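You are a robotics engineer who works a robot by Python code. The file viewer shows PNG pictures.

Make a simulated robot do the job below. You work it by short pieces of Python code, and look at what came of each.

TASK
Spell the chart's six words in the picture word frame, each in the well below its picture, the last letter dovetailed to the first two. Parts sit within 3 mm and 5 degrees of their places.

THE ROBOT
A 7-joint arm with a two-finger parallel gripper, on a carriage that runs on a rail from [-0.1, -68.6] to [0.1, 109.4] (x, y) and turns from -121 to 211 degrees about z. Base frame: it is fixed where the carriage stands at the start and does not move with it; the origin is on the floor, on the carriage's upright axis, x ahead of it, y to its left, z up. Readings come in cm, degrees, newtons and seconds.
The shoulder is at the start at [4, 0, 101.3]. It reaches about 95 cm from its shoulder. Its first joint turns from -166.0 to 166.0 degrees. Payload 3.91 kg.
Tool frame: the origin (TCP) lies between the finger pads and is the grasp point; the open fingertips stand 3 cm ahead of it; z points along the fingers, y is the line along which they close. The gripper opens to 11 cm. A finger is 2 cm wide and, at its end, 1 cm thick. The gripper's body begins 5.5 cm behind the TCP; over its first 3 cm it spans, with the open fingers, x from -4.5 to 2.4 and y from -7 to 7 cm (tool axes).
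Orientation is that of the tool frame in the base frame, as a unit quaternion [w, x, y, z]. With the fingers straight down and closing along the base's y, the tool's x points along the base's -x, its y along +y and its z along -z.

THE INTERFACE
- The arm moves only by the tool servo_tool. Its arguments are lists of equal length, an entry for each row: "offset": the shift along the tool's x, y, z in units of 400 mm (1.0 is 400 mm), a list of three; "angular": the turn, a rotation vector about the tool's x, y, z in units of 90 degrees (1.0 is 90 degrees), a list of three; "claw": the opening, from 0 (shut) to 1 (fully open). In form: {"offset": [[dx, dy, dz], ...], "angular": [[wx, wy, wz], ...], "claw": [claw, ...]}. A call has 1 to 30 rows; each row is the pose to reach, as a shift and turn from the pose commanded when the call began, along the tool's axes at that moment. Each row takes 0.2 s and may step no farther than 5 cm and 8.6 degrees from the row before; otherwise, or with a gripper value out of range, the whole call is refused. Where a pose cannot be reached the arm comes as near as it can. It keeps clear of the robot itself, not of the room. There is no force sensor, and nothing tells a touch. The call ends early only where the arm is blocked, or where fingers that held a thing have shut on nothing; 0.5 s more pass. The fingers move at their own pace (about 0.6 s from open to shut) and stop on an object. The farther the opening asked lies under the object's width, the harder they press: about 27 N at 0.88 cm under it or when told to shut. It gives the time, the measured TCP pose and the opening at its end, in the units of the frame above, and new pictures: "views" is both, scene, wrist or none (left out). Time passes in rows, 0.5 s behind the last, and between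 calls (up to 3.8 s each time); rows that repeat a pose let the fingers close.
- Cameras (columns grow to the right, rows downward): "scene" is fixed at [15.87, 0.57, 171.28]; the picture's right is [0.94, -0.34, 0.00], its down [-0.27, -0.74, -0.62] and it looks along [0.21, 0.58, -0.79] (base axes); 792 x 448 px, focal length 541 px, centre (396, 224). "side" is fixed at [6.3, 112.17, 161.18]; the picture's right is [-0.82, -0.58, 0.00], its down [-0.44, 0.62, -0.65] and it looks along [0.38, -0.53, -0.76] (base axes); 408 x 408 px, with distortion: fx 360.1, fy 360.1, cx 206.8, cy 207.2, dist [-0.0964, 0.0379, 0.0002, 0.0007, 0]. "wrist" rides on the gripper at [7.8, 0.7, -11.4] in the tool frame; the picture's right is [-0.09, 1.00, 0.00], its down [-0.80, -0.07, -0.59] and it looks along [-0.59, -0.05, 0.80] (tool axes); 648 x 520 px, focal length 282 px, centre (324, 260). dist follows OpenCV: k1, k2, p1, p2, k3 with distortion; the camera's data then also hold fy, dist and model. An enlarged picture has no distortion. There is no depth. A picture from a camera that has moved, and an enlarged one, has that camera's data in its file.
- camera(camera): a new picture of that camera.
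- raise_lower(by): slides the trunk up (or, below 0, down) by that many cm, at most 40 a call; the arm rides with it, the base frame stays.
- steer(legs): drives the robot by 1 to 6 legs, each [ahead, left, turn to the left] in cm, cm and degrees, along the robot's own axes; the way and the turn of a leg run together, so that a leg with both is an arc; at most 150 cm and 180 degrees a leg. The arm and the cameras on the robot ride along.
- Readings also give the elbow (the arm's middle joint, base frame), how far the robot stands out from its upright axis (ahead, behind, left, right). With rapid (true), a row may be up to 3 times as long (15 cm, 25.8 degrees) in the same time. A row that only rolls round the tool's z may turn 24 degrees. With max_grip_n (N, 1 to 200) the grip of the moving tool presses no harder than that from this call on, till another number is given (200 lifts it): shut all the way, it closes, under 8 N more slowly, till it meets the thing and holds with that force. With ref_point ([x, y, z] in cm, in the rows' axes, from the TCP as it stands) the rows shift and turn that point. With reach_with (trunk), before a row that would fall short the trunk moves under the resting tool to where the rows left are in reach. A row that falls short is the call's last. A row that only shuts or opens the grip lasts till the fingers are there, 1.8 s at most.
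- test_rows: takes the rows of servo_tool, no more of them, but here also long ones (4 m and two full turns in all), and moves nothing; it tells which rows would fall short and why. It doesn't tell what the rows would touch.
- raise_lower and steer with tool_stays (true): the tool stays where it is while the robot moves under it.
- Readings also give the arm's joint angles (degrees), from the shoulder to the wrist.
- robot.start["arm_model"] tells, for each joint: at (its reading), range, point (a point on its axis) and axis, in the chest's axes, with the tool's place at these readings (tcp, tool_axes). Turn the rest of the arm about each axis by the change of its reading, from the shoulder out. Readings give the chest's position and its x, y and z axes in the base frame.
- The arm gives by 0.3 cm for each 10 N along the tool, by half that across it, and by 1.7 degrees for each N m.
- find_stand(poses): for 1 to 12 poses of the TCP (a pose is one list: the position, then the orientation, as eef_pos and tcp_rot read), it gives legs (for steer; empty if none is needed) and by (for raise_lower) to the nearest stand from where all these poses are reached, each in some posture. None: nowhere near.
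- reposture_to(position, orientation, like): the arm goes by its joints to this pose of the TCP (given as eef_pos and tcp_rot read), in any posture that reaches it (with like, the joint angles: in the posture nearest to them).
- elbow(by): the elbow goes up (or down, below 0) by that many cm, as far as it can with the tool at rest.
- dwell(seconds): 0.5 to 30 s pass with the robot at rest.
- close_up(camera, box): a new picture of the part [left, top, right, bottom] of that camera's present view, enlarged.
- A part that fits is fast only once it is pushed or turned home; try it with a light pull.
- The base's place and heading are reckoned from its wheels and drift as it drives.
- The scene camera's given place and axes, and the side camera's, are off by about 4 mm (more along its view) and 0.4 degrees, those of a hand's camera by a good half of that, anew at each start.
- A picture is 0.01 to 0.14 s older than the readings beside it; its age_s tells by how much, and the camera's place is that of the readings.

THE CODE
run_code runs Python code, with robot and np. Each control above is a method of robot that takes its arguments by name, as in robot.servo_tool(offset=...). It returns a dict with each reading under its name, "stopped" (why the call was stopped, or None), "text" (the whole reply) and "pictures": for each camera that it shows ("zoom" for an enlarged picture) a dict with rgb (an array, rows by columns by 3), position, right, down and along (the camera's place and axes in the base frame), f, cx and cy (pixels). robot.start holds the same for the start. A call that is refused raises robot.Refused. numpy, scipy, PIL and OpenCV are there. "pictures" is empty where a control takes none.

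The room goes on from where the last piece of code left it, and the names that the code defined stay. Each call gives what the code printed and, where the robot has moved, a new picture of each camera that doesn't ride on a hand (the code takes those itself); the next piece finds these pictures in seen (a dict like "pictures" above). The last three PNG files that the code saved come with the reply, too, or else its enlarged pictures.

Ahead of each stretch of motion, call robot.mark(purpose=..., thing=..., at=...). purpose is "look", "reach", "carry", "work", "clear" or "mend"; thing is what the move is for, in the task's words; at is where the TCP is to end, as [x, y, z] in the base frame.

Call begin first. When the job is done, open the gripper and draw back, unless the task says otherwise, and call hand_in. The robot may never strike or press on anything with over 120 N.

Request:
begin()

```text
The code runs in /workdir/runs/start0.
t: 0.0
eef_pos: [45.96, 7.05, 106.02]
tcp_rot: [0.0, 0.0, 1.0, -0.001]
finger_gap: 11.02
joint angles: [-21.9, 7.2, -13.4, 108.3, 1.9, 64.7, 7.8]
elbow: [12.02, 2.05, 138.76]
trunk travel left (down, up): [-45.8, 13.2]
robot x, y, heading: [0.48, 0.05, -0.2]
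stands out: [50.6, 20.9, 130.4, 89.6]
chest position: [0.07, 0.04, 101.39]
chest axes: [[1.0, 0.0, 0.0], [0.0, 1.0, 0.0], [0.0, 0.0, 1.0]]
at 0 s; pictures: scene, side
```

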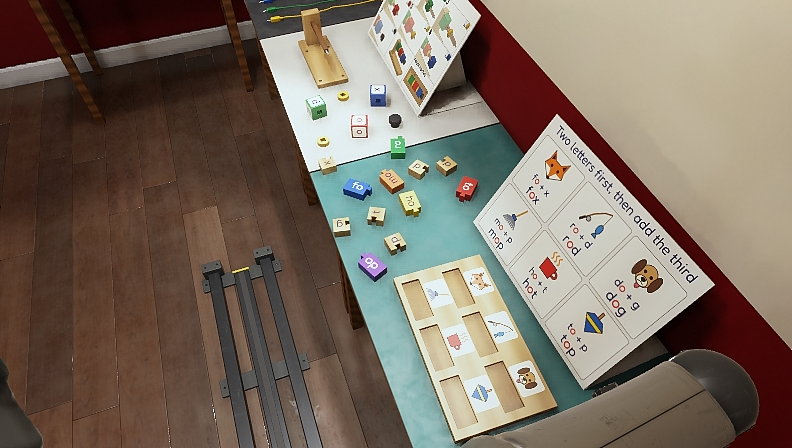

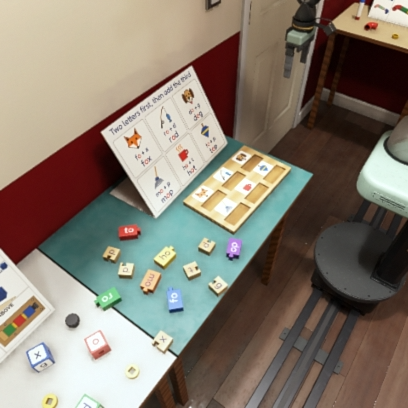

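```python
from PIL import Image
import cv2, json
print(robot.start.keys())
print(robot.start['text'])
print(robot.start['arm_model'])
def save(p,name):
    Image.fromarray(p['rgb']).save(name)
def info(p):
    return {k:(v if k!='rgb' else v.shape) for k,v in p.items()}
for k,p in robot.start['pictures'].items(): print(k,info(p))
r=robot.close_up(camera='scene',box=[305,125,495,295]); z1=r['pictures']['zoom']; print(info(z1)); save(z1,'z1.png')
r=robot.close_up(camera='scene',box=[380,240,580,448]); z2=r['pictures']['zoom']; save(z2,'z2.png')
r=robot.close_up(camera='scene',box=[465,105,725,395]); z3=r['pictures']['zoom']; save(z3,'z3.png')
```

```text
dict_keys(['stopped', 'text', 't', 'eef_pos', 'tcp_rot', 'finger_gap', 'joint angles', 'elbow', 'trunk travel left (down, up)', 'robot x, y, heading', 'stands out', 'chest position', 'chest axes', 'pictures', 'arm_model'])
t: 0.0
eef_pos: [45.96, 7.05, 106.02]
tcp_rot: [0.0, 0.0, 1.0, -0.001]
finger_gap: 11.02
joint angles: [-21.9, 7.2, -13.4, 108.3, 1.9, 64.7, 7.8]
elbow: [12.02, 2.05, 138.76]
trunk travel left (down, up): [-45.8, 13.2]
robot x, y, heading: [0.48, 0.05, -0.2]
stands out: [50.6, 20.9, 130.4, 89.6]
chest position: [0.07, 0.04, 101.39]
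chest axes: [[1.0, 0.0, 0.0], [0.0, 1.0, 0.0], [0.0, 0.0, 1.0]]
{'at': [-21.93, 7.2, -13.41, 108.29, 1.85, 64.72, 7.82], 'range': [[-164.0, 164.0], [-84.0, 118.0], [-147.0, 147.0], [2.0, 147.0], [-164.0, 164.0], [-115.0, 115.0], [-172.0, 172.0]], 'point': [[4.0, 0.0, -16.0], [4.0, 0.0, 0.0], [5.32, 0.53, 11.31], [12.13, 2.33, 37.24], [24.03, 4.09, 35.74], [45.96, 7.1, 25.28], [45.96, 7.11, 18.28]], 'axis': [[0.0, 0.0, -1.0], [-0.3735, 0.9276, 0.0], [0.1162, 0.0468, 0.9921], [-0.1498, 0.9883, -0.029], [0.8958, 0.1233, -0.427], [-0.1362, 0.9907, 0.0002], [0.0, 0.0002, -1.0]], 'slides': [False, False, False, False, False, False, False], 'tcp': [45.96, 7.11, 4.78], 'tool_axes': [[-1.0, -0.0002, 0.0], [-0.0002, 1.0, 0.0002], [0.0, 0.0002, -1.0]]}
scene {'position': array([ 15.87,   0.57, 171.28]), 'right': array([ 0.9387, -0.3447,  0.    ]), 'down': array([-0.271, -0.738, -0.618]), 'along': array([ 0.213 ,  0.5801, -0.7862]), 'f': 541.1, 'cx': 396.0, 'cy': 224.0, 'age_s': 0.055, 'rgb': (448, 792, 3)}
wrist {'position': array([ 38.24,   7.8 , 117.49]), 'right': array([ 8.85e-02,  9.96e-01, -1.00e-04]), 'down': array([ 0.8008, -0.0711,  0.5948]), 'along': array([ 0.5924, -0.0526, -0.8039]), 'f': 281.9, 'cx': 324.0, 'cy': 260.0, 'age_s': 0.041, 'rgb': (520, 648, 3)}
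side {'position': array([  6.3 , 112.17, 161.18]), 'right': array([-0.8165, -0.5773,  0.    ]), 'down': array([-0.4368,  0.6178, -0.6538]), 'along': array([ 0.3774, -0.5338, -0.7567]), 'f': 360.1, 'cx': 206.8, 'cy': 207.2, 'fy': 360.1, 'dist': array([-0.0964,  0.0379,  0.0002,  0.0007,  0.    ]), 'model': 'radial', 'age_s': 0.053, 'rgb': (408, 408, 3)}
{'position': array([ 15.87,   0.57, 171.28]), 'right': array([ 0.9387, -0.3447,  0.    ]), 'down': array([-0.271, -0.738, -0.618]), 'along': array([ 0.213 ,  0.5801, -0.7862]), 'f': 1426.1, 'cx': 385.5, 'cy': 260.9, 'age_s': 0.055, 'rgb': (448, 792, 3)}
at 0 s; pictures: z1.png, z2.png, z3.png
```

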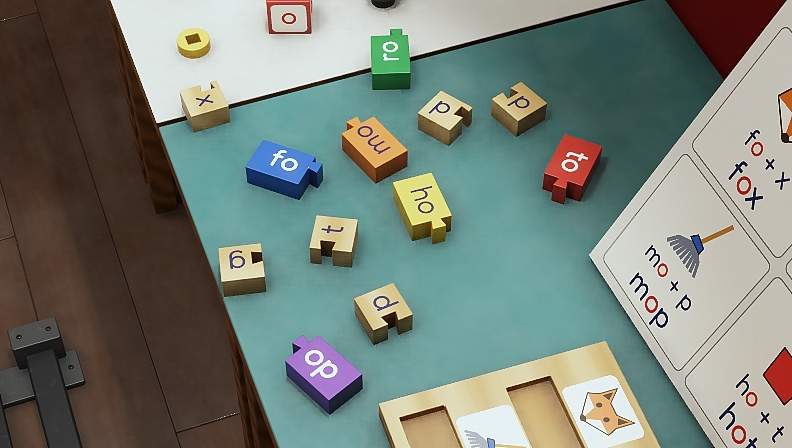

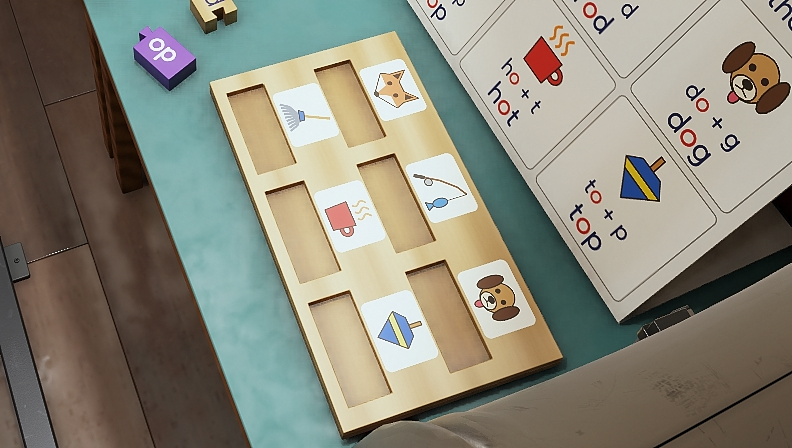

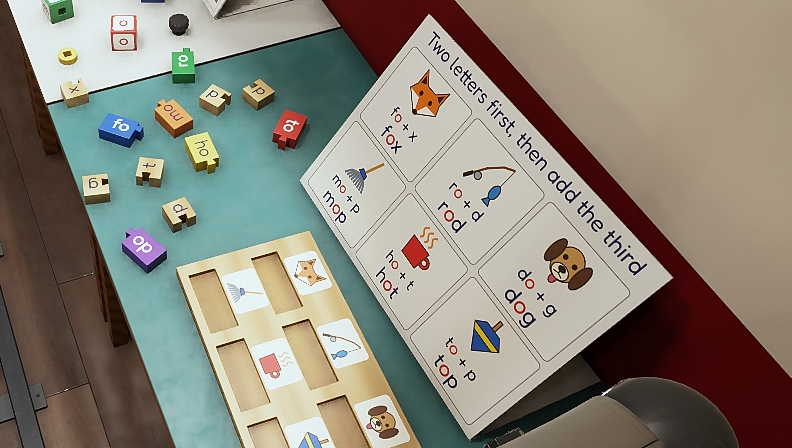

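```python
save(robot.start['pictures']['wrist'],'w0.png')
r=robot.close_up(camera='side',box=[85,205,250,365]); s1=r['pictures']['zoom']; print(info(s1)); Image.fromarray(s1['rgb']).resize((1020,1020),Image.LANCZOS).save('s1.png')
r=robot.close_up(camera='side',box=[175,125,305,245]); s2=r['pictures']['zoom']; print(info(s2)); Image.fromarray(s2['rgb']).resize((1020,1020),Image.LANCZOS).save('s2.png')
```

```text
{'position': array([  6.3 , 112.17, 161.18]), 'right': array([-0.8165, -0.5773,  0.    ]), 'down': array([-0.4368,  0.6178, -0.6538]), 'along': array([ 0.3774, -0.5338, -0.7567]), 'f': 867.5, 'cx': 301.9, 'cy': 11.1, 'age_s': 0.053, 'rgb': (408, 408, 3)}
{'position': array([  6.3 , 112.17, 161.18]), 'right': array([-0.8165, -0.5773,  0.    ]), 'down': array([-0.4368,  0.6178, -0.6538]), 'along': array([ 0.3774, -0.5338, -0.7567]), 'f': 1118.4, 'cx': 99.3, 'cy': 273.9, 'age_s': 0.053, 'rgb': (408, 408, 3)}
at 0 s; pictures: w0.png, s1.png, s2.png
```

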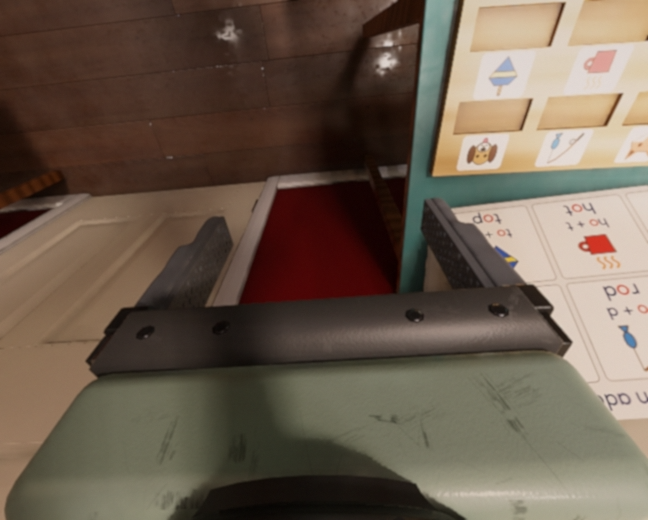

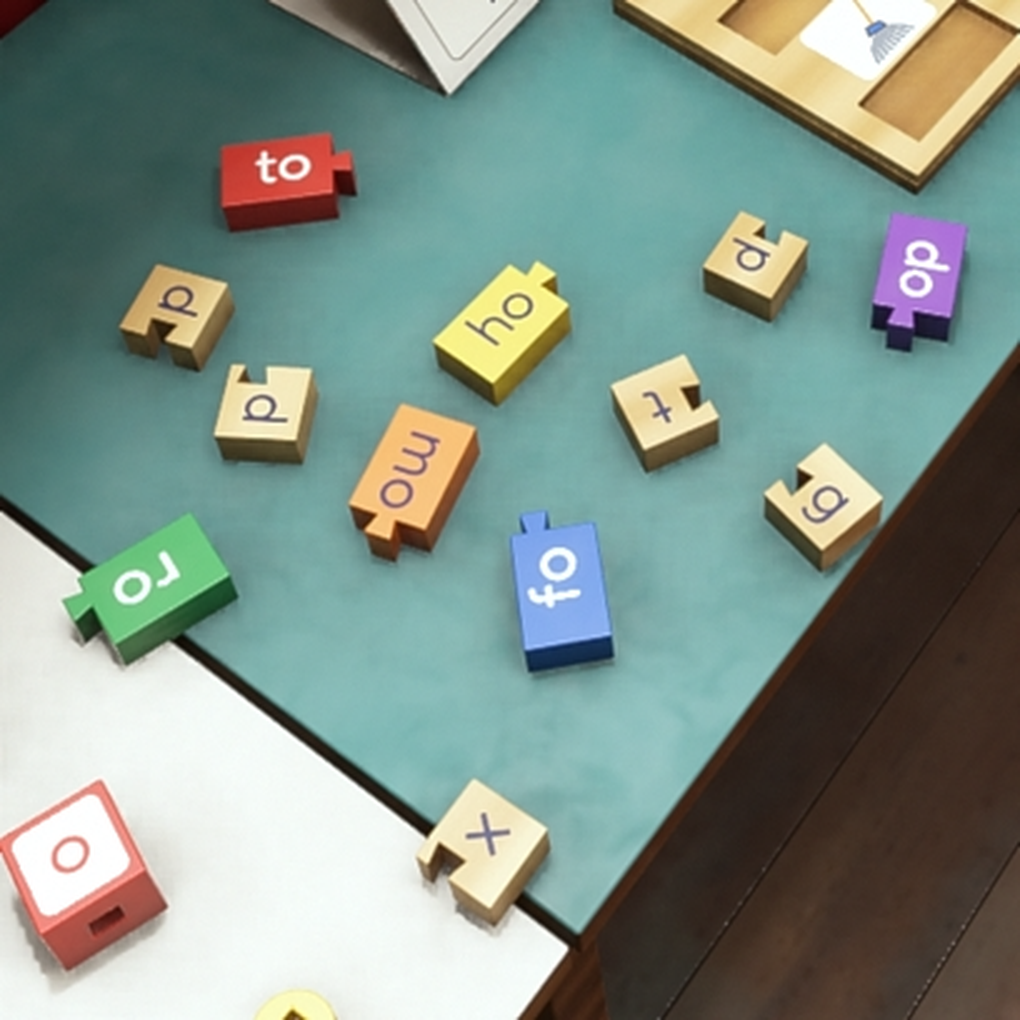

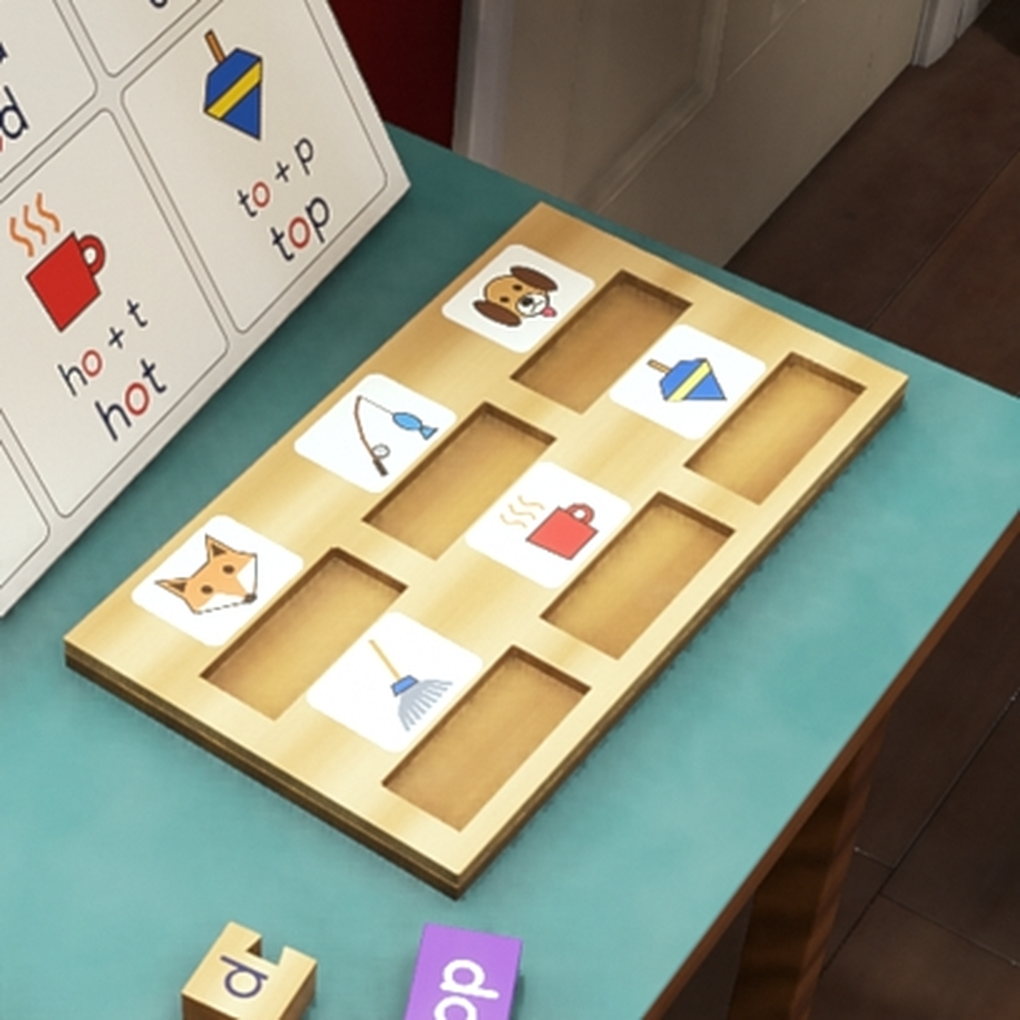

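```python
import time
def cam_of(p):
    return dict(pos=np.array(p['position'],float),R=ortho(np.array([p['right'],p['down'],p['along']],float)),f=p['f'],cx=p['cx'],cy=p['cy'])
def ortho(R):
    u,s,vt=np.linalg.svd(R); return u@vt
def proj(c,P):
    P=np.atleast_2d(P); q=(P-c['pos'])@c['R'].T
    return np.c_[c['f']*q[:,0]/q[:,2]+c['cx'],c['f']*q[:,1]/q[:,2]+c['cy']]
def ray(c,uv):
    uv=np.atleast_2d(uv).astype(float)
    d=np.c_[(uv[:,0]-c['cx'])/c['f'],(uv[:,1]-c['cy'])/c['f'],np.ones(len(uv))]@c['R']
    return d/np.linalg.norm(d,axis=1)[:,None]
def onz(c,uv,z):
    d=ray(c,uv); t=(z-c['pos'][2])/d[:,2]; return c['pos']+d*t[:,None]
def tri(cs,uvs):
    A=np.zeros((3,3));b=np.zeros(3)
    for c,uv in zip(cs,uvs):
        d=ray(c,uv)[0];M=np.eye(3)-np.outer(d,d);A+=M;b+=M@c['pos']
    P=np.linalg.solve(A,b)
    e=[np.linalg.norm(np.cross(P-c['pos'],ray(c,uv)[0])) for c,uv in zip(cs,uvs)]
    return P,e
t0=time.time()
r=robot.close_up(camera='scene',box=[330,150,462,224]); print(info(r['pictures']['zoom']),time.time()-t0)
save(r['pictures']['zoom'],'a.png')
r=robot.close_up(camera='scene',box=[330,150,396,187]); print(info(r['pictures']['zoom']))
save(r['pictures']['zoom'],'b.png')
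r=robot.close_up(camera='side',box=[140,260,208,328]); print(info(r['pictures']['zoom']))
save(r['pictures']['zoom'],'c.png')
print(r['text'])
```

```text
{'position': array([ 15.87,   0.57, 171.28]), 'right': array([ 0.9387, -0.3447,  0.    ]), 'down': array([-0.271, -0.738, -0.618]), 'along': array([ 0.213 ,  0.5801, -0.7862]), 'f': 3246.8, 'cx': 396.0, 'cy': 446.0, 'age_s': 0.055, 'rgb': (448, 792, 3)} 1.0452463626861572
{'position': array([ 15.87,   0.57, 171.28]), 'right': array([ 0.9387, -0.3447,  0.    ]), 'down': array([-0.271, -0.738, -0.618]), 'along': array([ 0.213 ,  0.5801, -0.7862]), 'f': 6493.6, 'cx': 792.0, 'cy': 890.0, 'age_s': 0.055, 'rgb': (448, 792, 3)}
{'position': array([  6.3 , 112.17, 161.18]), 'right': array([-0.8165, -0.5773,  0.    ]), 'down': array([-0.4368,  0.6178, -0.6538]), 'along': array([ 0.3774, -0.5338, -0.7567]), 'f': 2111.6, 'cx': 399.1, 'cy': -310.2, 'age_s': 0.053, 'rgb': (408, 408, 3)}
5.86 times; it has an f, cx and cy of its own
at 0 s; pictures: a.png, b.png, c.png
```

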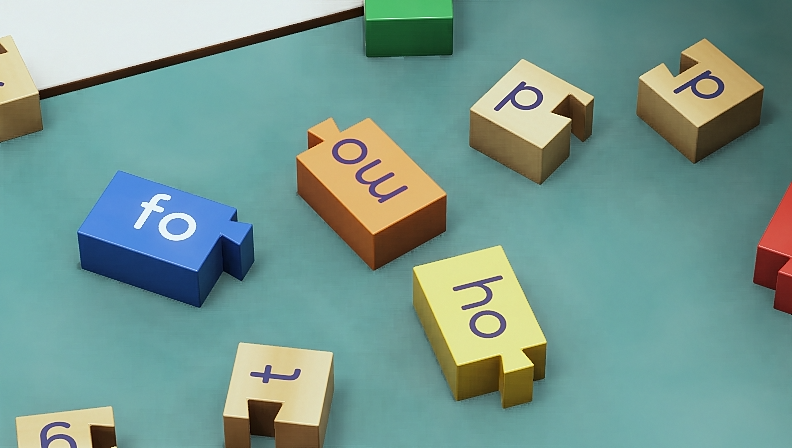

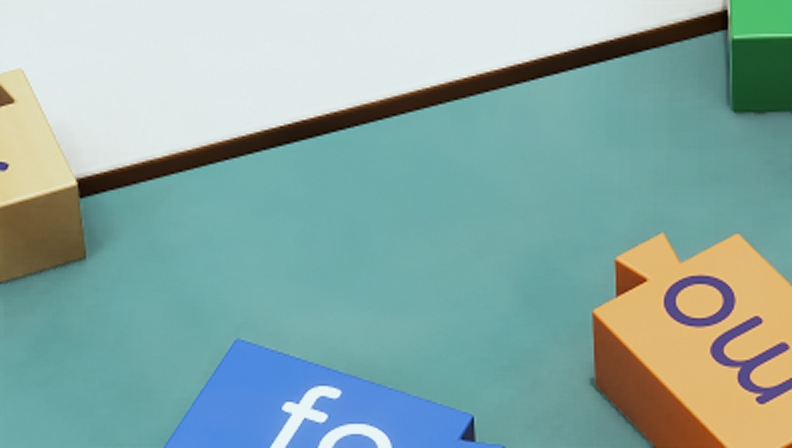

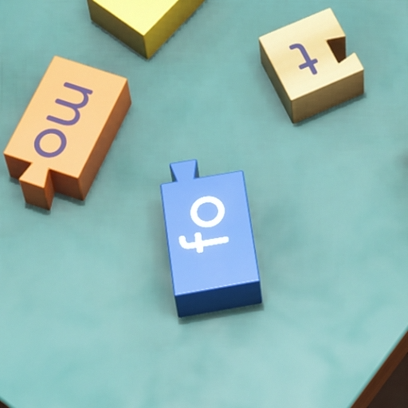

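```python
def sample(img,uv):
    uv=np.asarray(uv,np.float32); sh=uv.shape[:-1]
    from scipy.ndimage import map_coordinates
    u=uv[...,0].ravel()-0.5; v=uv[...,1].ravel()-0.5
    return np.stack([map_coordinates(img[...,k],[v,u],order=1,mode='nearest',output=np.float32) for k in range(img.shape[2])],-1).reshape(*sh,img.shape[2])
def zoom(camera,box):
    p=robot.close_up(camera=camera,box=[float(b) for b in box])['pictures']['zoom']
    c=cam_of(p); c['img']=p['rgb']; c['name']=camera; return c
def mosaic(camera,box,S=6):
    base=robot.start['pictures'][camera]; H,W=base['rgb'].shape[:2]
    tw,th=W/S,H/S
    nx=int(np.ceil((box[2]-box[0]-tw)/(tw*0.88)))+1; ny=int(np.ceil((box[3]-box[1]-th)/(th*0.88)))+1
    tiles=[zoom(camera,[x,y,x+tw,y+th]) for y in np.linspace(box[1],box[3]-th,max(ny,1)) for x in np.linspace(box[0],box[2]-tw,max(nx,1))]
    f=base['f']*S
    x0=min(-t['cx']/t['f'] for t in tiles);x1=max((W-t['cx'])/t['f'] for t in tiles)
    y0=min(-t['cy']/t['f'] for t in tiles);y1=max((H-t['cy'])/t['f'] for t in tiles)
    cx,cy=-x0*f,-y0*f; w=int((x1-x0)*f);h=int((y1-y0)*f)
    acc=np.zeros((h,w,3),np.float32);ws=np.zeros((h,w),np.float32)
    U,V=np.meshgrid(np.arange(w)+.5,np.arange(h)+.5)
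    for t in tiles:
        u=((U-cx)/f*t['f']+t['cx']).astype(np.float32);v=((V-cy)/f*t['f']+t['cy']).astype(np.float32)
        wt=np.clip(np.minimum(np.minimum(u,W-u),np.minimum(v,H-v)),0,40)
        acc+=cv2.remap(t['img'].astype(np.float32),u-.5,v-.5,cv2.INTER_CUBIC,borderMode=cv2.BORDER_REPLICATE)*wt[...,None];ws+=wt
    img=np.clip(acc/np.maximum(ws,1e-6)[...,None],0,255).astype(np.uint8)
    return dict(pos=tiles[0]['pos'],R=tiles[0]['R'],f=f,cx=cx,cy=cy,img=img,name=camera)
MS=mosaic('scene',[300,120,590,448]); MD=mosaic('side',[85,130,315,365])
print(MS['img'].shape,MD['img'].shape)
Image.fromarray(MS['img']).save('MS.png');Image.fromarray(MD['img']).save('MD.png')
```

```text
(1967, 1740, 3) (1445, 1421, 3)
at 0 s; pictures: MS.png, MD.png
```

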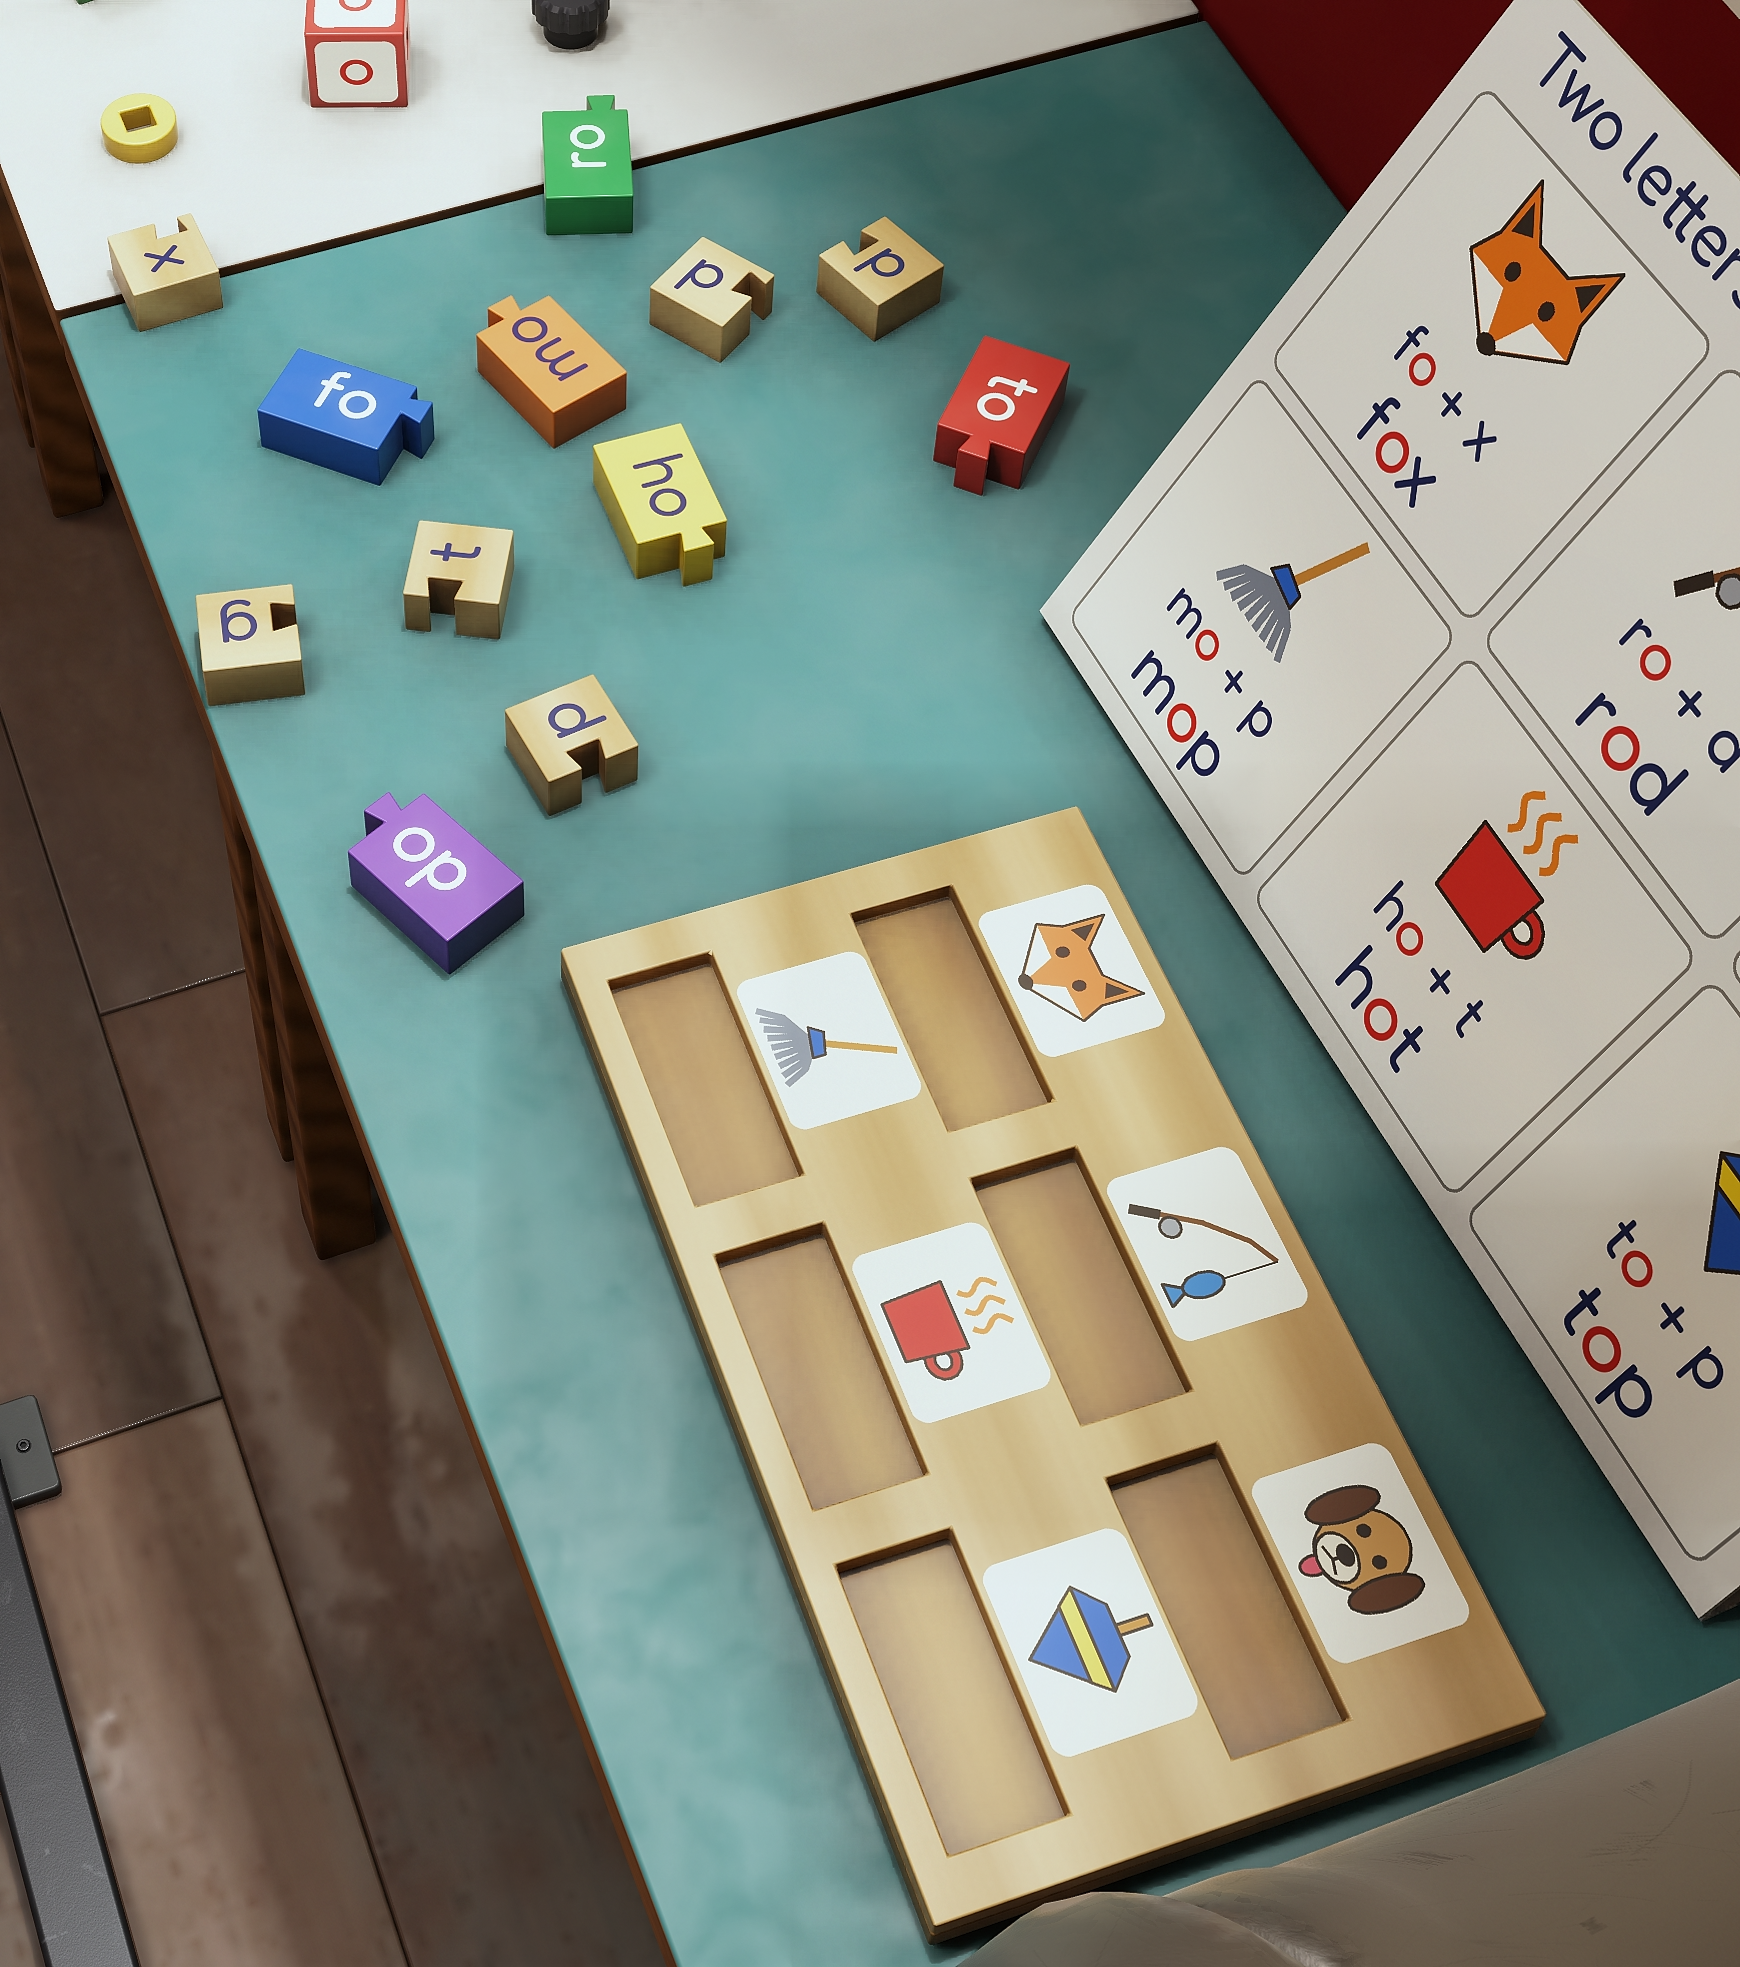

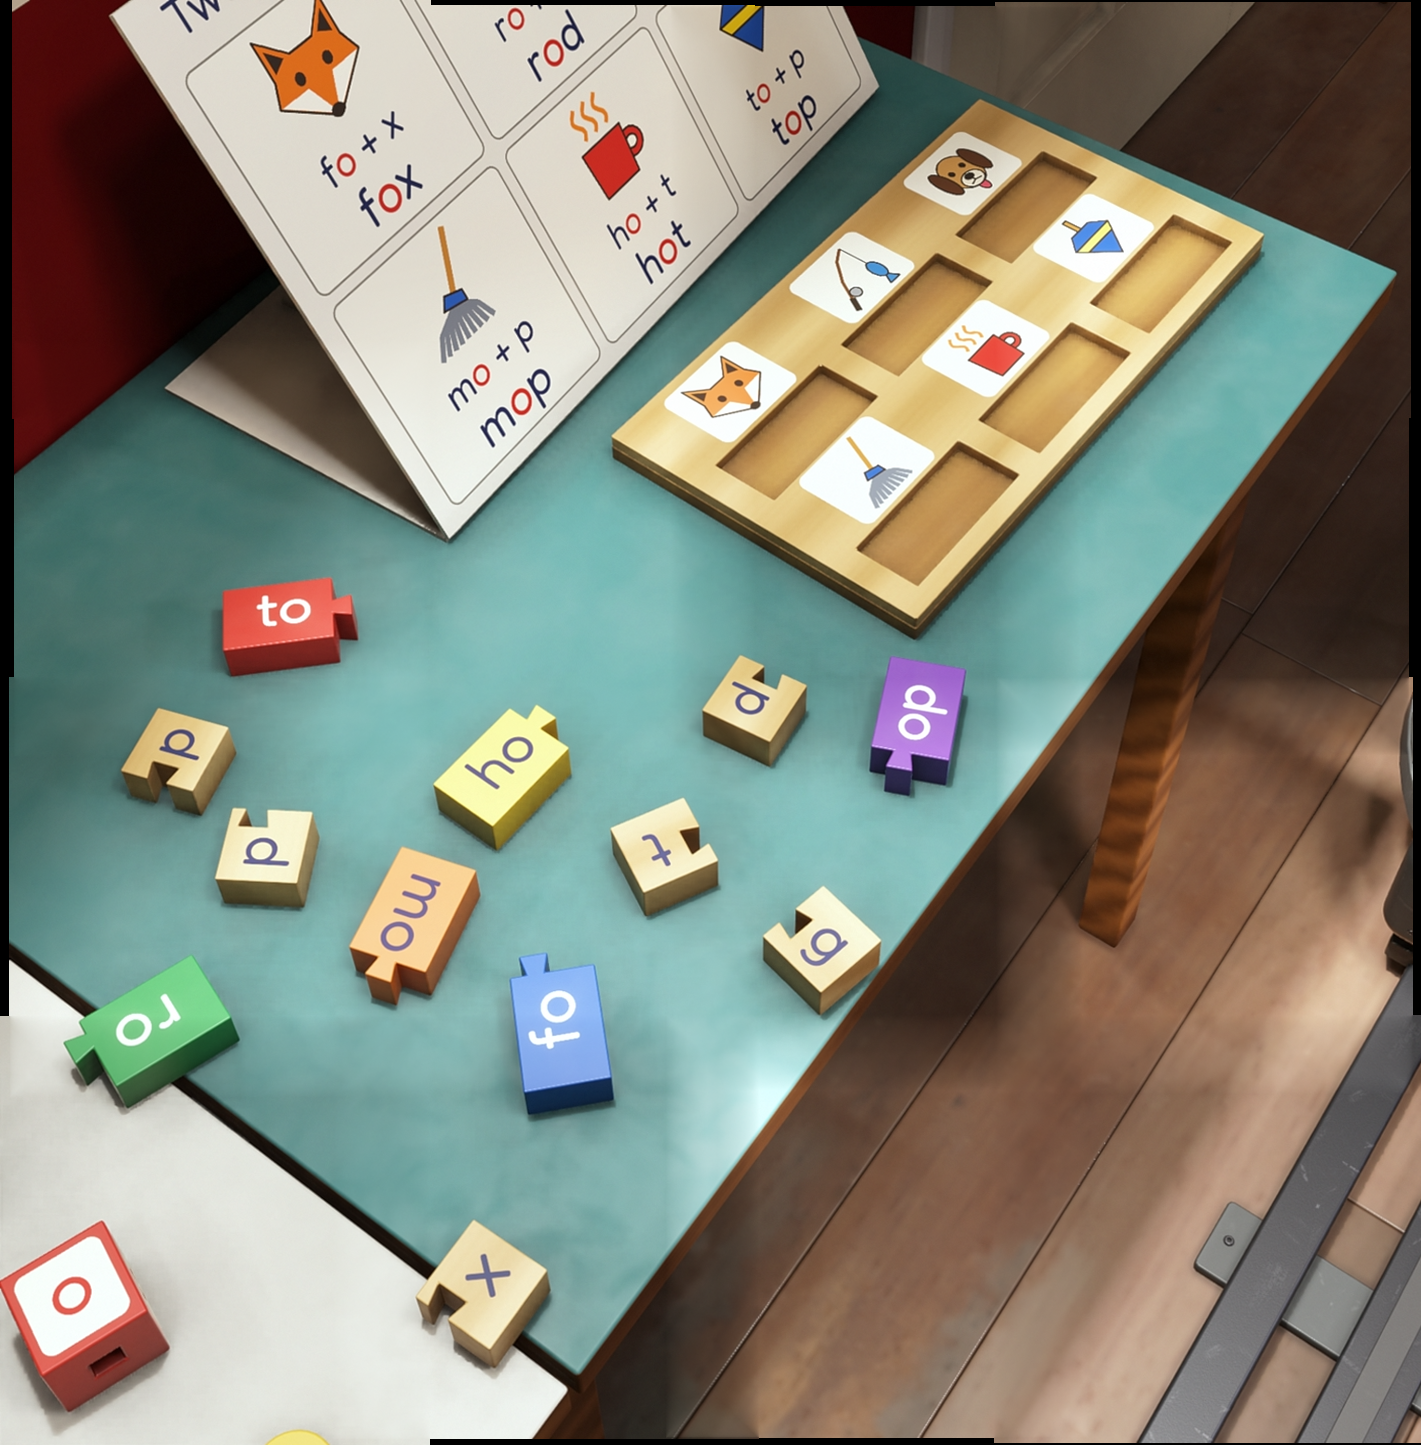

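```python
np.set_printoptions(precision=3,suppress=True,linewidth=160)
pairs={
'fr_near_left':((562,949),(917,621)),'fr_far_left':((1077,807),(612,437)),'fr_far_right':((1545,1714),(981,99)),'fr_near_right':((935,1925),(1263,236)),
'mop_nl':((608,982),(919,585)),'mop_fl':((712,952),(856,548)),'mop_fr':((804,1175),(958,442)),'mop_nr':((697,1206),(1019,475)),
'fox_nl':((850,913),(774,499)),'fox_fl':((952,885),(716,465)),'fox_fr':((1054,1101),(821,366)),'fox_nr':((949,1132),(877,397)),
'top_nl':((834,1564),(1147,333)),'top_fl':((950,1527),(1090,303)),'top_fr':((1071,1814),(1173,215)),'top_nr':((948,1856),(1231,243)),
'dog_nl':((1104,1478),(1010,262)),'dog_fl':((1217,1442),(956,234)),'dog_fr':((1350,1720),(1043,152)),'dog_nr':((1232,1760),(1096,178)),
'fo_tl':((299,349),(525,1087)),'fo_bl':((258,409),(611,1077)),'fo_br':((378,449),(595,965)),'fo_tr':((416,387),(510,976)),
'to_tl':((1069,363),(223,589)),'to_bl':((986,337),(223,650)),'to_br':((934,431),(336,635)),'to_tr':((1022,458),(332,578)),
'tab_corner':((61,320),(582,1372)),'fo_bl_low':((260,445),(613,1100)),
}
PT={}
for k,(a,b) in pairs.items():
    P,e=tri([MS,MD],[a,b]);PT[k]=P;print(k,P,np.round(e,2))
```

```text
fr_near_left [35.963 56.546 77.804] [0.05 0.05]
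fr_far_left [54.973 55.777 77.992] [0.17 0.17]
fr_far_right [53.476 22.017 78.416] [0.02 0.02]
fr_near_right [34.582 22.756 78.106] [0.05 0.05]
mop_nl [36.98  54.722 77.92 ] [0.09 0.09]
mop_fl [40.717 54.603 77.968] [0.11 0.11]
mop_fr [40.345 45.699 77.94 ] [0.08 0.08]
mop_nr [36.657 45.832 77.96 ] [0.04 0.04]
fox_nl [45.746 54.41  78.047] [0.16 0.16]
fox_fl [49.474 54.256 78.042] [0.14 0.14]
fox_fr [49.082 45.363 78.011] [0.09 0.09]
fox_nr [45.41  45.512 77.992] [0.12 0.12]
top_nl [36.113 33.301 78.137] [0.06 0.06]
top_fl [39.762 33.13  78.206] [0.02 0.02]
top_fr [39.464 24.2   78.171] [0.01 0.01]
top_nr [35.73  24.346 78.137] [0.01 0.01]
dog_nl [44.847 32.942 78.26 ] [0.11 0.11]
dog_fl [48.513 32.774 78.305] [0.06 0.06]
dog_fr [48.16  23.838 78.24 ] [0. 0.]
dog_nr [44.5   24.001 78.191] [0.04 0.04]
fo_tl [35.939 86.004 78.106] [0.28 0.28]
fo_bl [33.466 83.598 77.992] [0.2 0.2]
fo_br [37.136 80.004 78.042] [0.17 0.17]
fo_tr [39.601 82.515 78.123] [0.28 0.28]
to_tl [63.805 74.753 78.452] [0.34 0.34]
to_bl [61.422 77.283 78.232] [0.31 0.31]
to_br [57.59  73.534 78.203] [0.38 0.38]
to_tr [60.123 71.098 78.219] [0.34 0.34]
tab_corner [27.775 93.002 75.693] [0.17 0.17]
fo_bl_low [33.425 83.636 75.895] [0.24 0.24]
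at 0 s; pictures: none, as the robot has not moved
```

```python
G0=zoom('side',[262,15,330,83]); Image.fromarray(G0['img']).resize((1020,1020),Image.LANCZOS).save('a.png')
W0a=zoom('wrist',[420,0,648,183]); Image.fromarray(W0a['img']).resize((1296,1040),Image.LANCZOS).save('b.png')
W0b=zoom('wrist',[110,100,560,400]); Image.fromarray(W0b['img']).resize((1296,1040),Image.LANCZOS).save('c.png')
for c in (G0,W0a,W0b): print({k:v for k,v in c.items() if k!='img'})
print(robot.start['eef_pos'],robot.start['tcp_rot'])
r=robot.camera(camera='wrist'); print(r.keys(), r['text'])
```

```text
{'pos': array([  6.3 , 112.17, 161.18]), 'R': array([[-0.817, -0.577,  0.   ],
       [-0.437,  0.618, -0.654],
       [ 0.377, -0.534, -0.757]]), 'f': 2007.9, 'cx': -307.1, 'cy': 1109.9, 'name': 'side'}
{'pos': array([ 38.24,   7.8 , 117.49]), 'R': array([[ 0.088,  0.996, -0.   ],
       [ 0.801, -0.071,  0.595],
       [ 0.592, -0.053, -0.804]]), 'f': 801.0, 'cx': -272.7, 'cy': 738.8, 'name': 'wrist'}
{'pos': array([ 38.24,   7.8 , 117.49]), 'R': array([[ 0.088,  0.996, -0.   ],
       [ 0.801, -0.071,  0.595],
       [ 0.592, -0.053, -0.804]]), 'f': 405.9, 'cx': 308.2, 'cy': 274.4, 'name': 'wrist'}
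[45.96, 7.05, 106.02] [0.0, 0.0, 1.0, -0.001]
dict_keys(['stopped', 'text', 'taken', 'pictures']) taken
at 0 s; pictures: a.png, b.png, c.png
```

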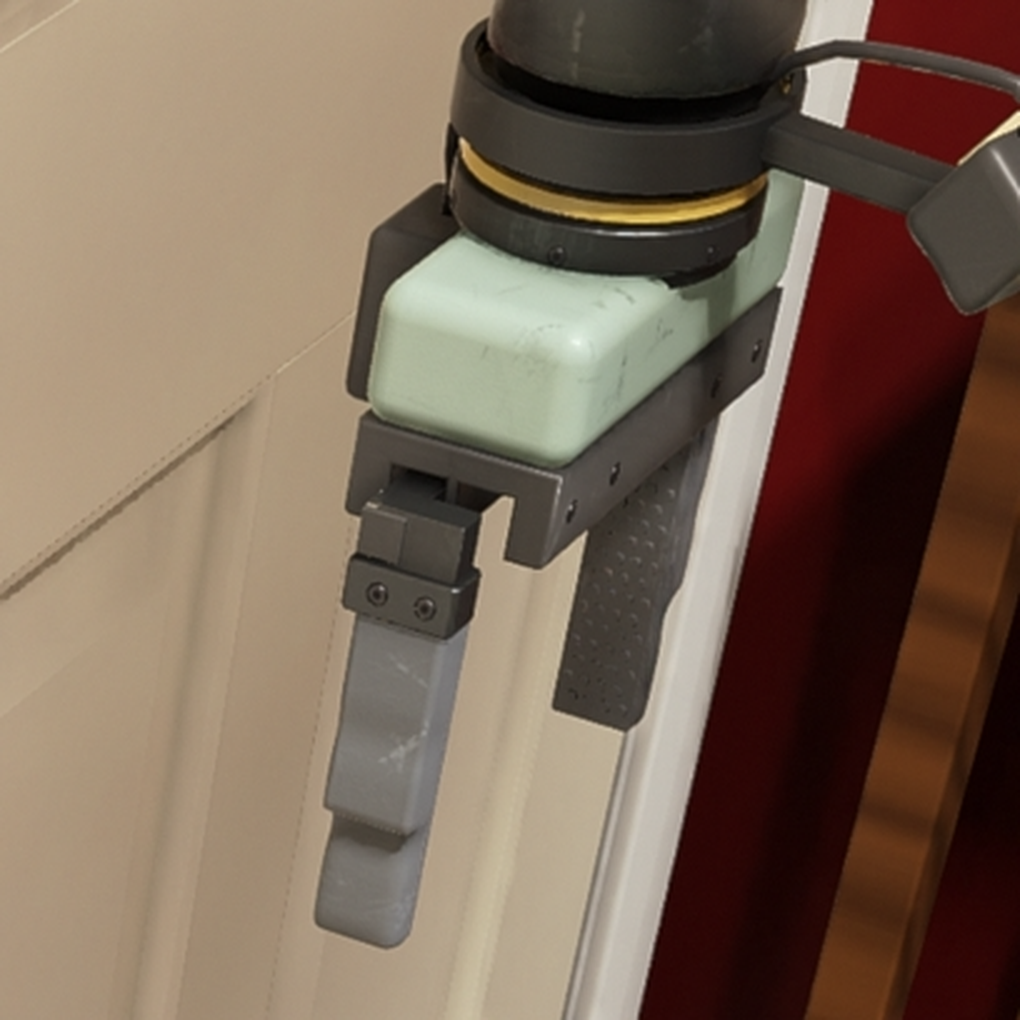

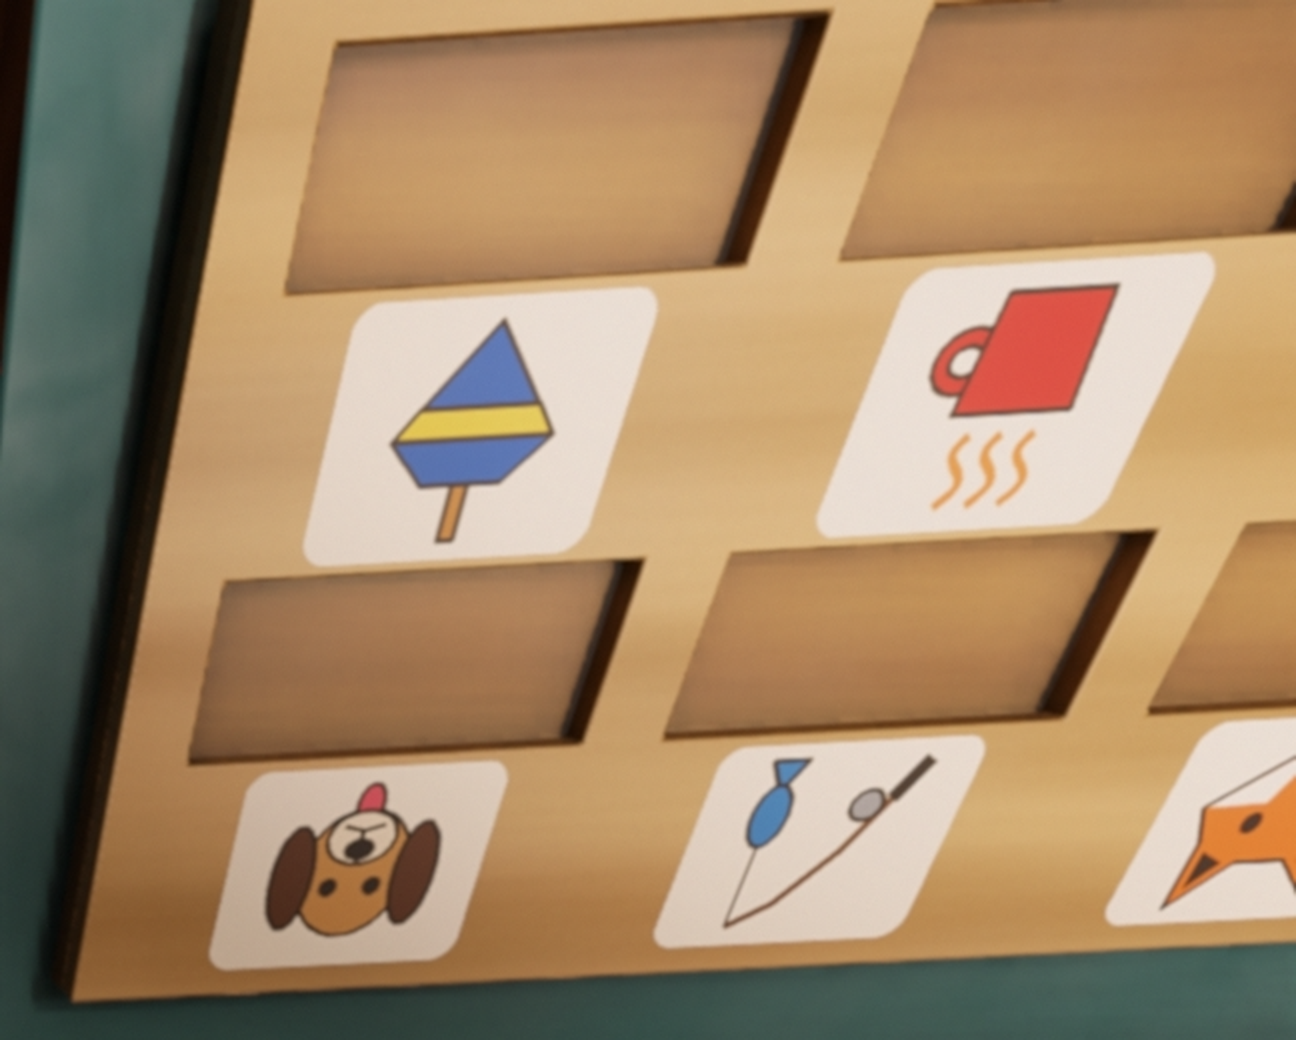

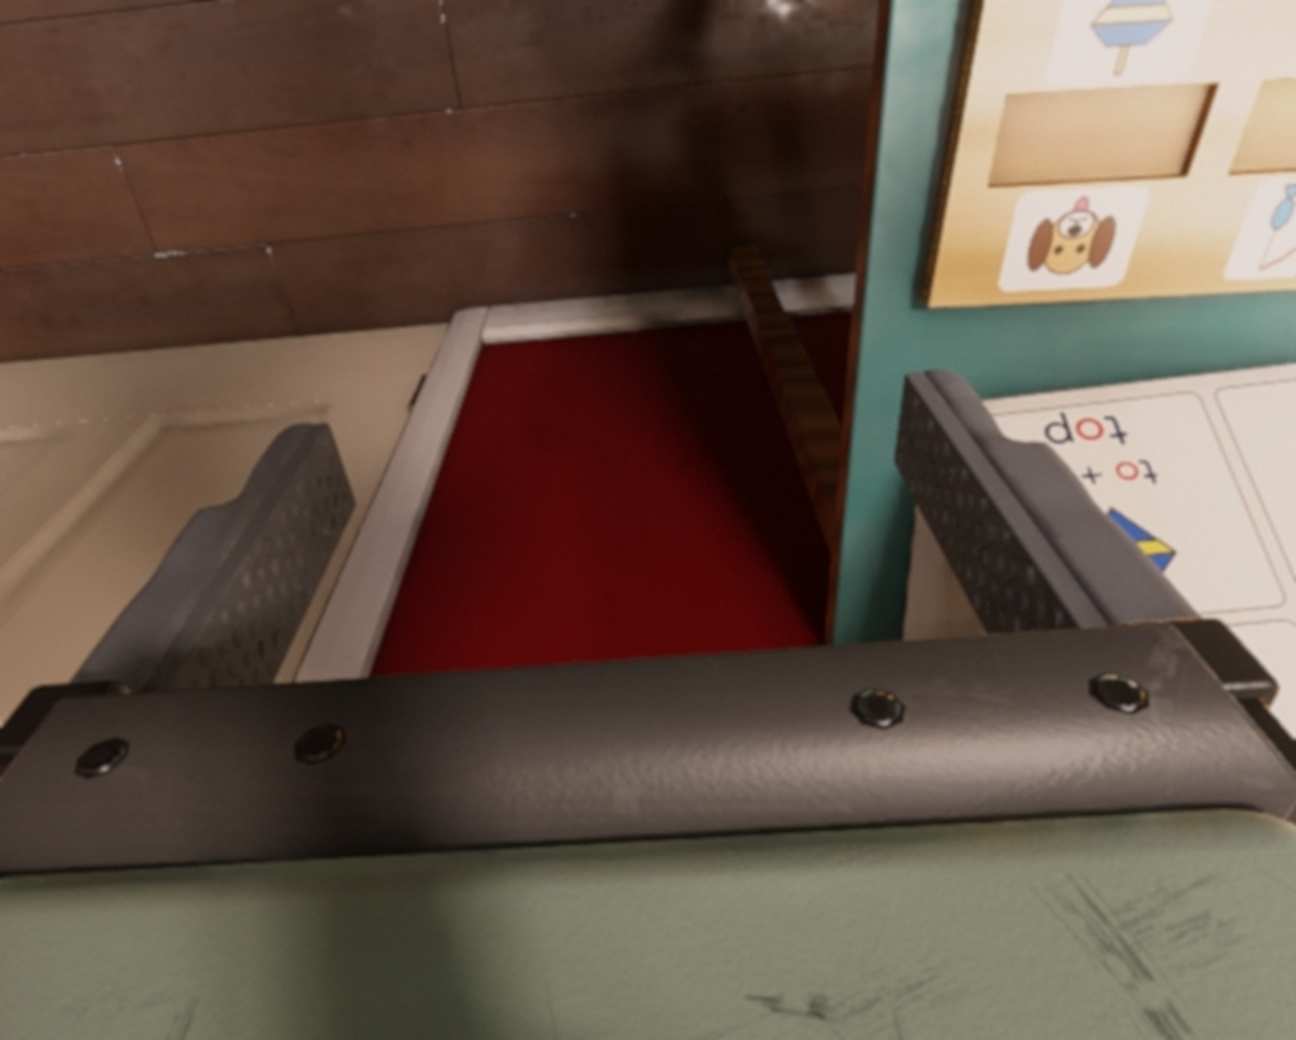

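```python
from scipy.optimize import least_squares
from scipy.spatial.transform import Rotation as Rot
def adj(c,d):
    c=dict(c); c['pos']=c['pos']+d[:3]; c['R']=c['R']@Rot.from_rotvec(np.radians(d[3:6])).as_matrix().T; return c
keysF=[k for k in pairs if k[:3] in('fr_','mop','fox','top','dog')]; keysB=[k for k in pairs if k[:3] in('fo_','to_') and 'low' not in k]
def res(x):
    a=adj(MS,x[:6]);b=adj(MD,x[6:12]);r=[]
    for ks,z in((keysF,x[12]),(keysB,x[13])):
        r.append(((onz(a,[pairs[k][0] for k in ks],z)-onz(b,[pairs[k][1] for k in ks],z))[:,:2]/0.04).ravel())
    r.append(x[:12]/np.array([.3,.3,.4,.3,.3,.3]*2))
    return np.concatenate(r)
s=least_squares(res,np.r_[np.zeros(12),78,78.5]);print(s.x,np.sqrt(np.mean(s.fun**2)))
X0=s.x;A=adj(MS,s.x[:6]);B=adj(MD,s.x[6:12]);zb=s.x[13]
# top corners in the scene mosaic: reading top-left, bottom-left, bottom-right, top-right
TC={'fo':[(299,349),(258,409),(378,449),(416,387)],'to':[(1069,363),(986,337),(934,431),(1022,458)],
'ro':[(545,197),(633,195),(627,110),(542,112)],'mo':[(553,409),(626,373),(549,296),(476,333)],
'ho':[(681,424),(593,445),(635,545),(726,521)],'do':[(446,939),(523,880),(424,794),(348,852)],
'x':[(191,214),(107,235),(135,293),(220,272)],'d':[(720,327),(774,275),(703,237),(650,289)],
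'p1':[(885,217),(819,256),(877,307),(944,267)],'t':[(403,594),(500,603),(513,530),(419,521)],
'g':[(302,660),(292,584),(195,594),(204,671)],'p2':[(549,783),(638,746),(594,675),(505,711)]}
POSE={}
for k,v in TC.items():
    P=onz(A,v,zb);c=P.mean(0);u=(P[2]+P[3]-P[0]-P[1])/2;w=(P[0]+P[3]-P[1]-P[2])/2
    th=np.degrees(np.arctan2(u[1]-w[0],u[0]+w[1]));POSE[k]=np.array([c[0],c[1],th])
    print(k,POSE[k],round(np.linalg.norm(u),2),round(np.linalg.norm(w),2),np.sign(np.cross(u,w)[2]))
def rect(c,x,y,th,z,hw,hh,s=50):
    U,V=np.meshgrid((np.arange(int(2*hw*s))+.5)/s-hw,hh-(np.arange(int(2*hh*s))+.5)/s)
    t=np.radians(th);P=np.stack([x+U*np.cos(t)-V*np.sin(t),y+U*np.sin(t)+V*np.cos(t),np.full_like(U,z)],-1)
    uv=proj(c,P.reshape(-1,3)).reshape(*U.shape,2).astype(np.float32)
    return cv2.remap(c['img'],uv[...,0]-.5,uv[...,1]-.5,cv2.INTER_CUBIC)
order=[['fo','x','ro','d'],['do','g','ho','t'],['mo','p1','to','p2']]
for c,n in((A,'a.png'),(B,'b.png')):
    Image.fromarray(np.vstack([np.hstack([rect(c,*POSE[k],zb,4 if len(k)==2 and k[0]!='p' else 2.5,2.5,60) for k in row]) for row in order])).save(n)
```

```text
[-0.277  0.16   0.008  0.286 -0.32   0.041  0.277 -0.16  -0.008  0.12   0.355  0.472 78.198 78.588] 1.8505444821080406
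fo [ 36.485  83.592 -43.53 ] 5.09 3.48 1.0
to [  60.699   74.894 -134.532] 5.47 3.48 1.0
ro [50.274 93.163 71.919] 5.07 3.57 1.0
mo [ 45.053  83.068 105.654] 5.09 3.46 1.0
ho [ 46.585  75.302 -92.143] 5.17 3.59 1.0
do [ 33.076  61.634 113.794] 5.01 3.54 1.0
x [ 32.279  93.493 -88.519] 3.56 3.51 1.0
d [ 52.393  84.505 122.553] 3.47 3.65 1.0
p1 [ 59.2    83.243 -72.042] 3.58 3.58 1.0
t [38.236 74.229 62.766] 3.54 3.57 1.0
g [ 30.025  73.925 168.459] 3.56 3.61 1.0
p2 [39.52  65.566 96.653] 3.54 3.56 1.0
at 0 s; pictures: a.png, b.png
```

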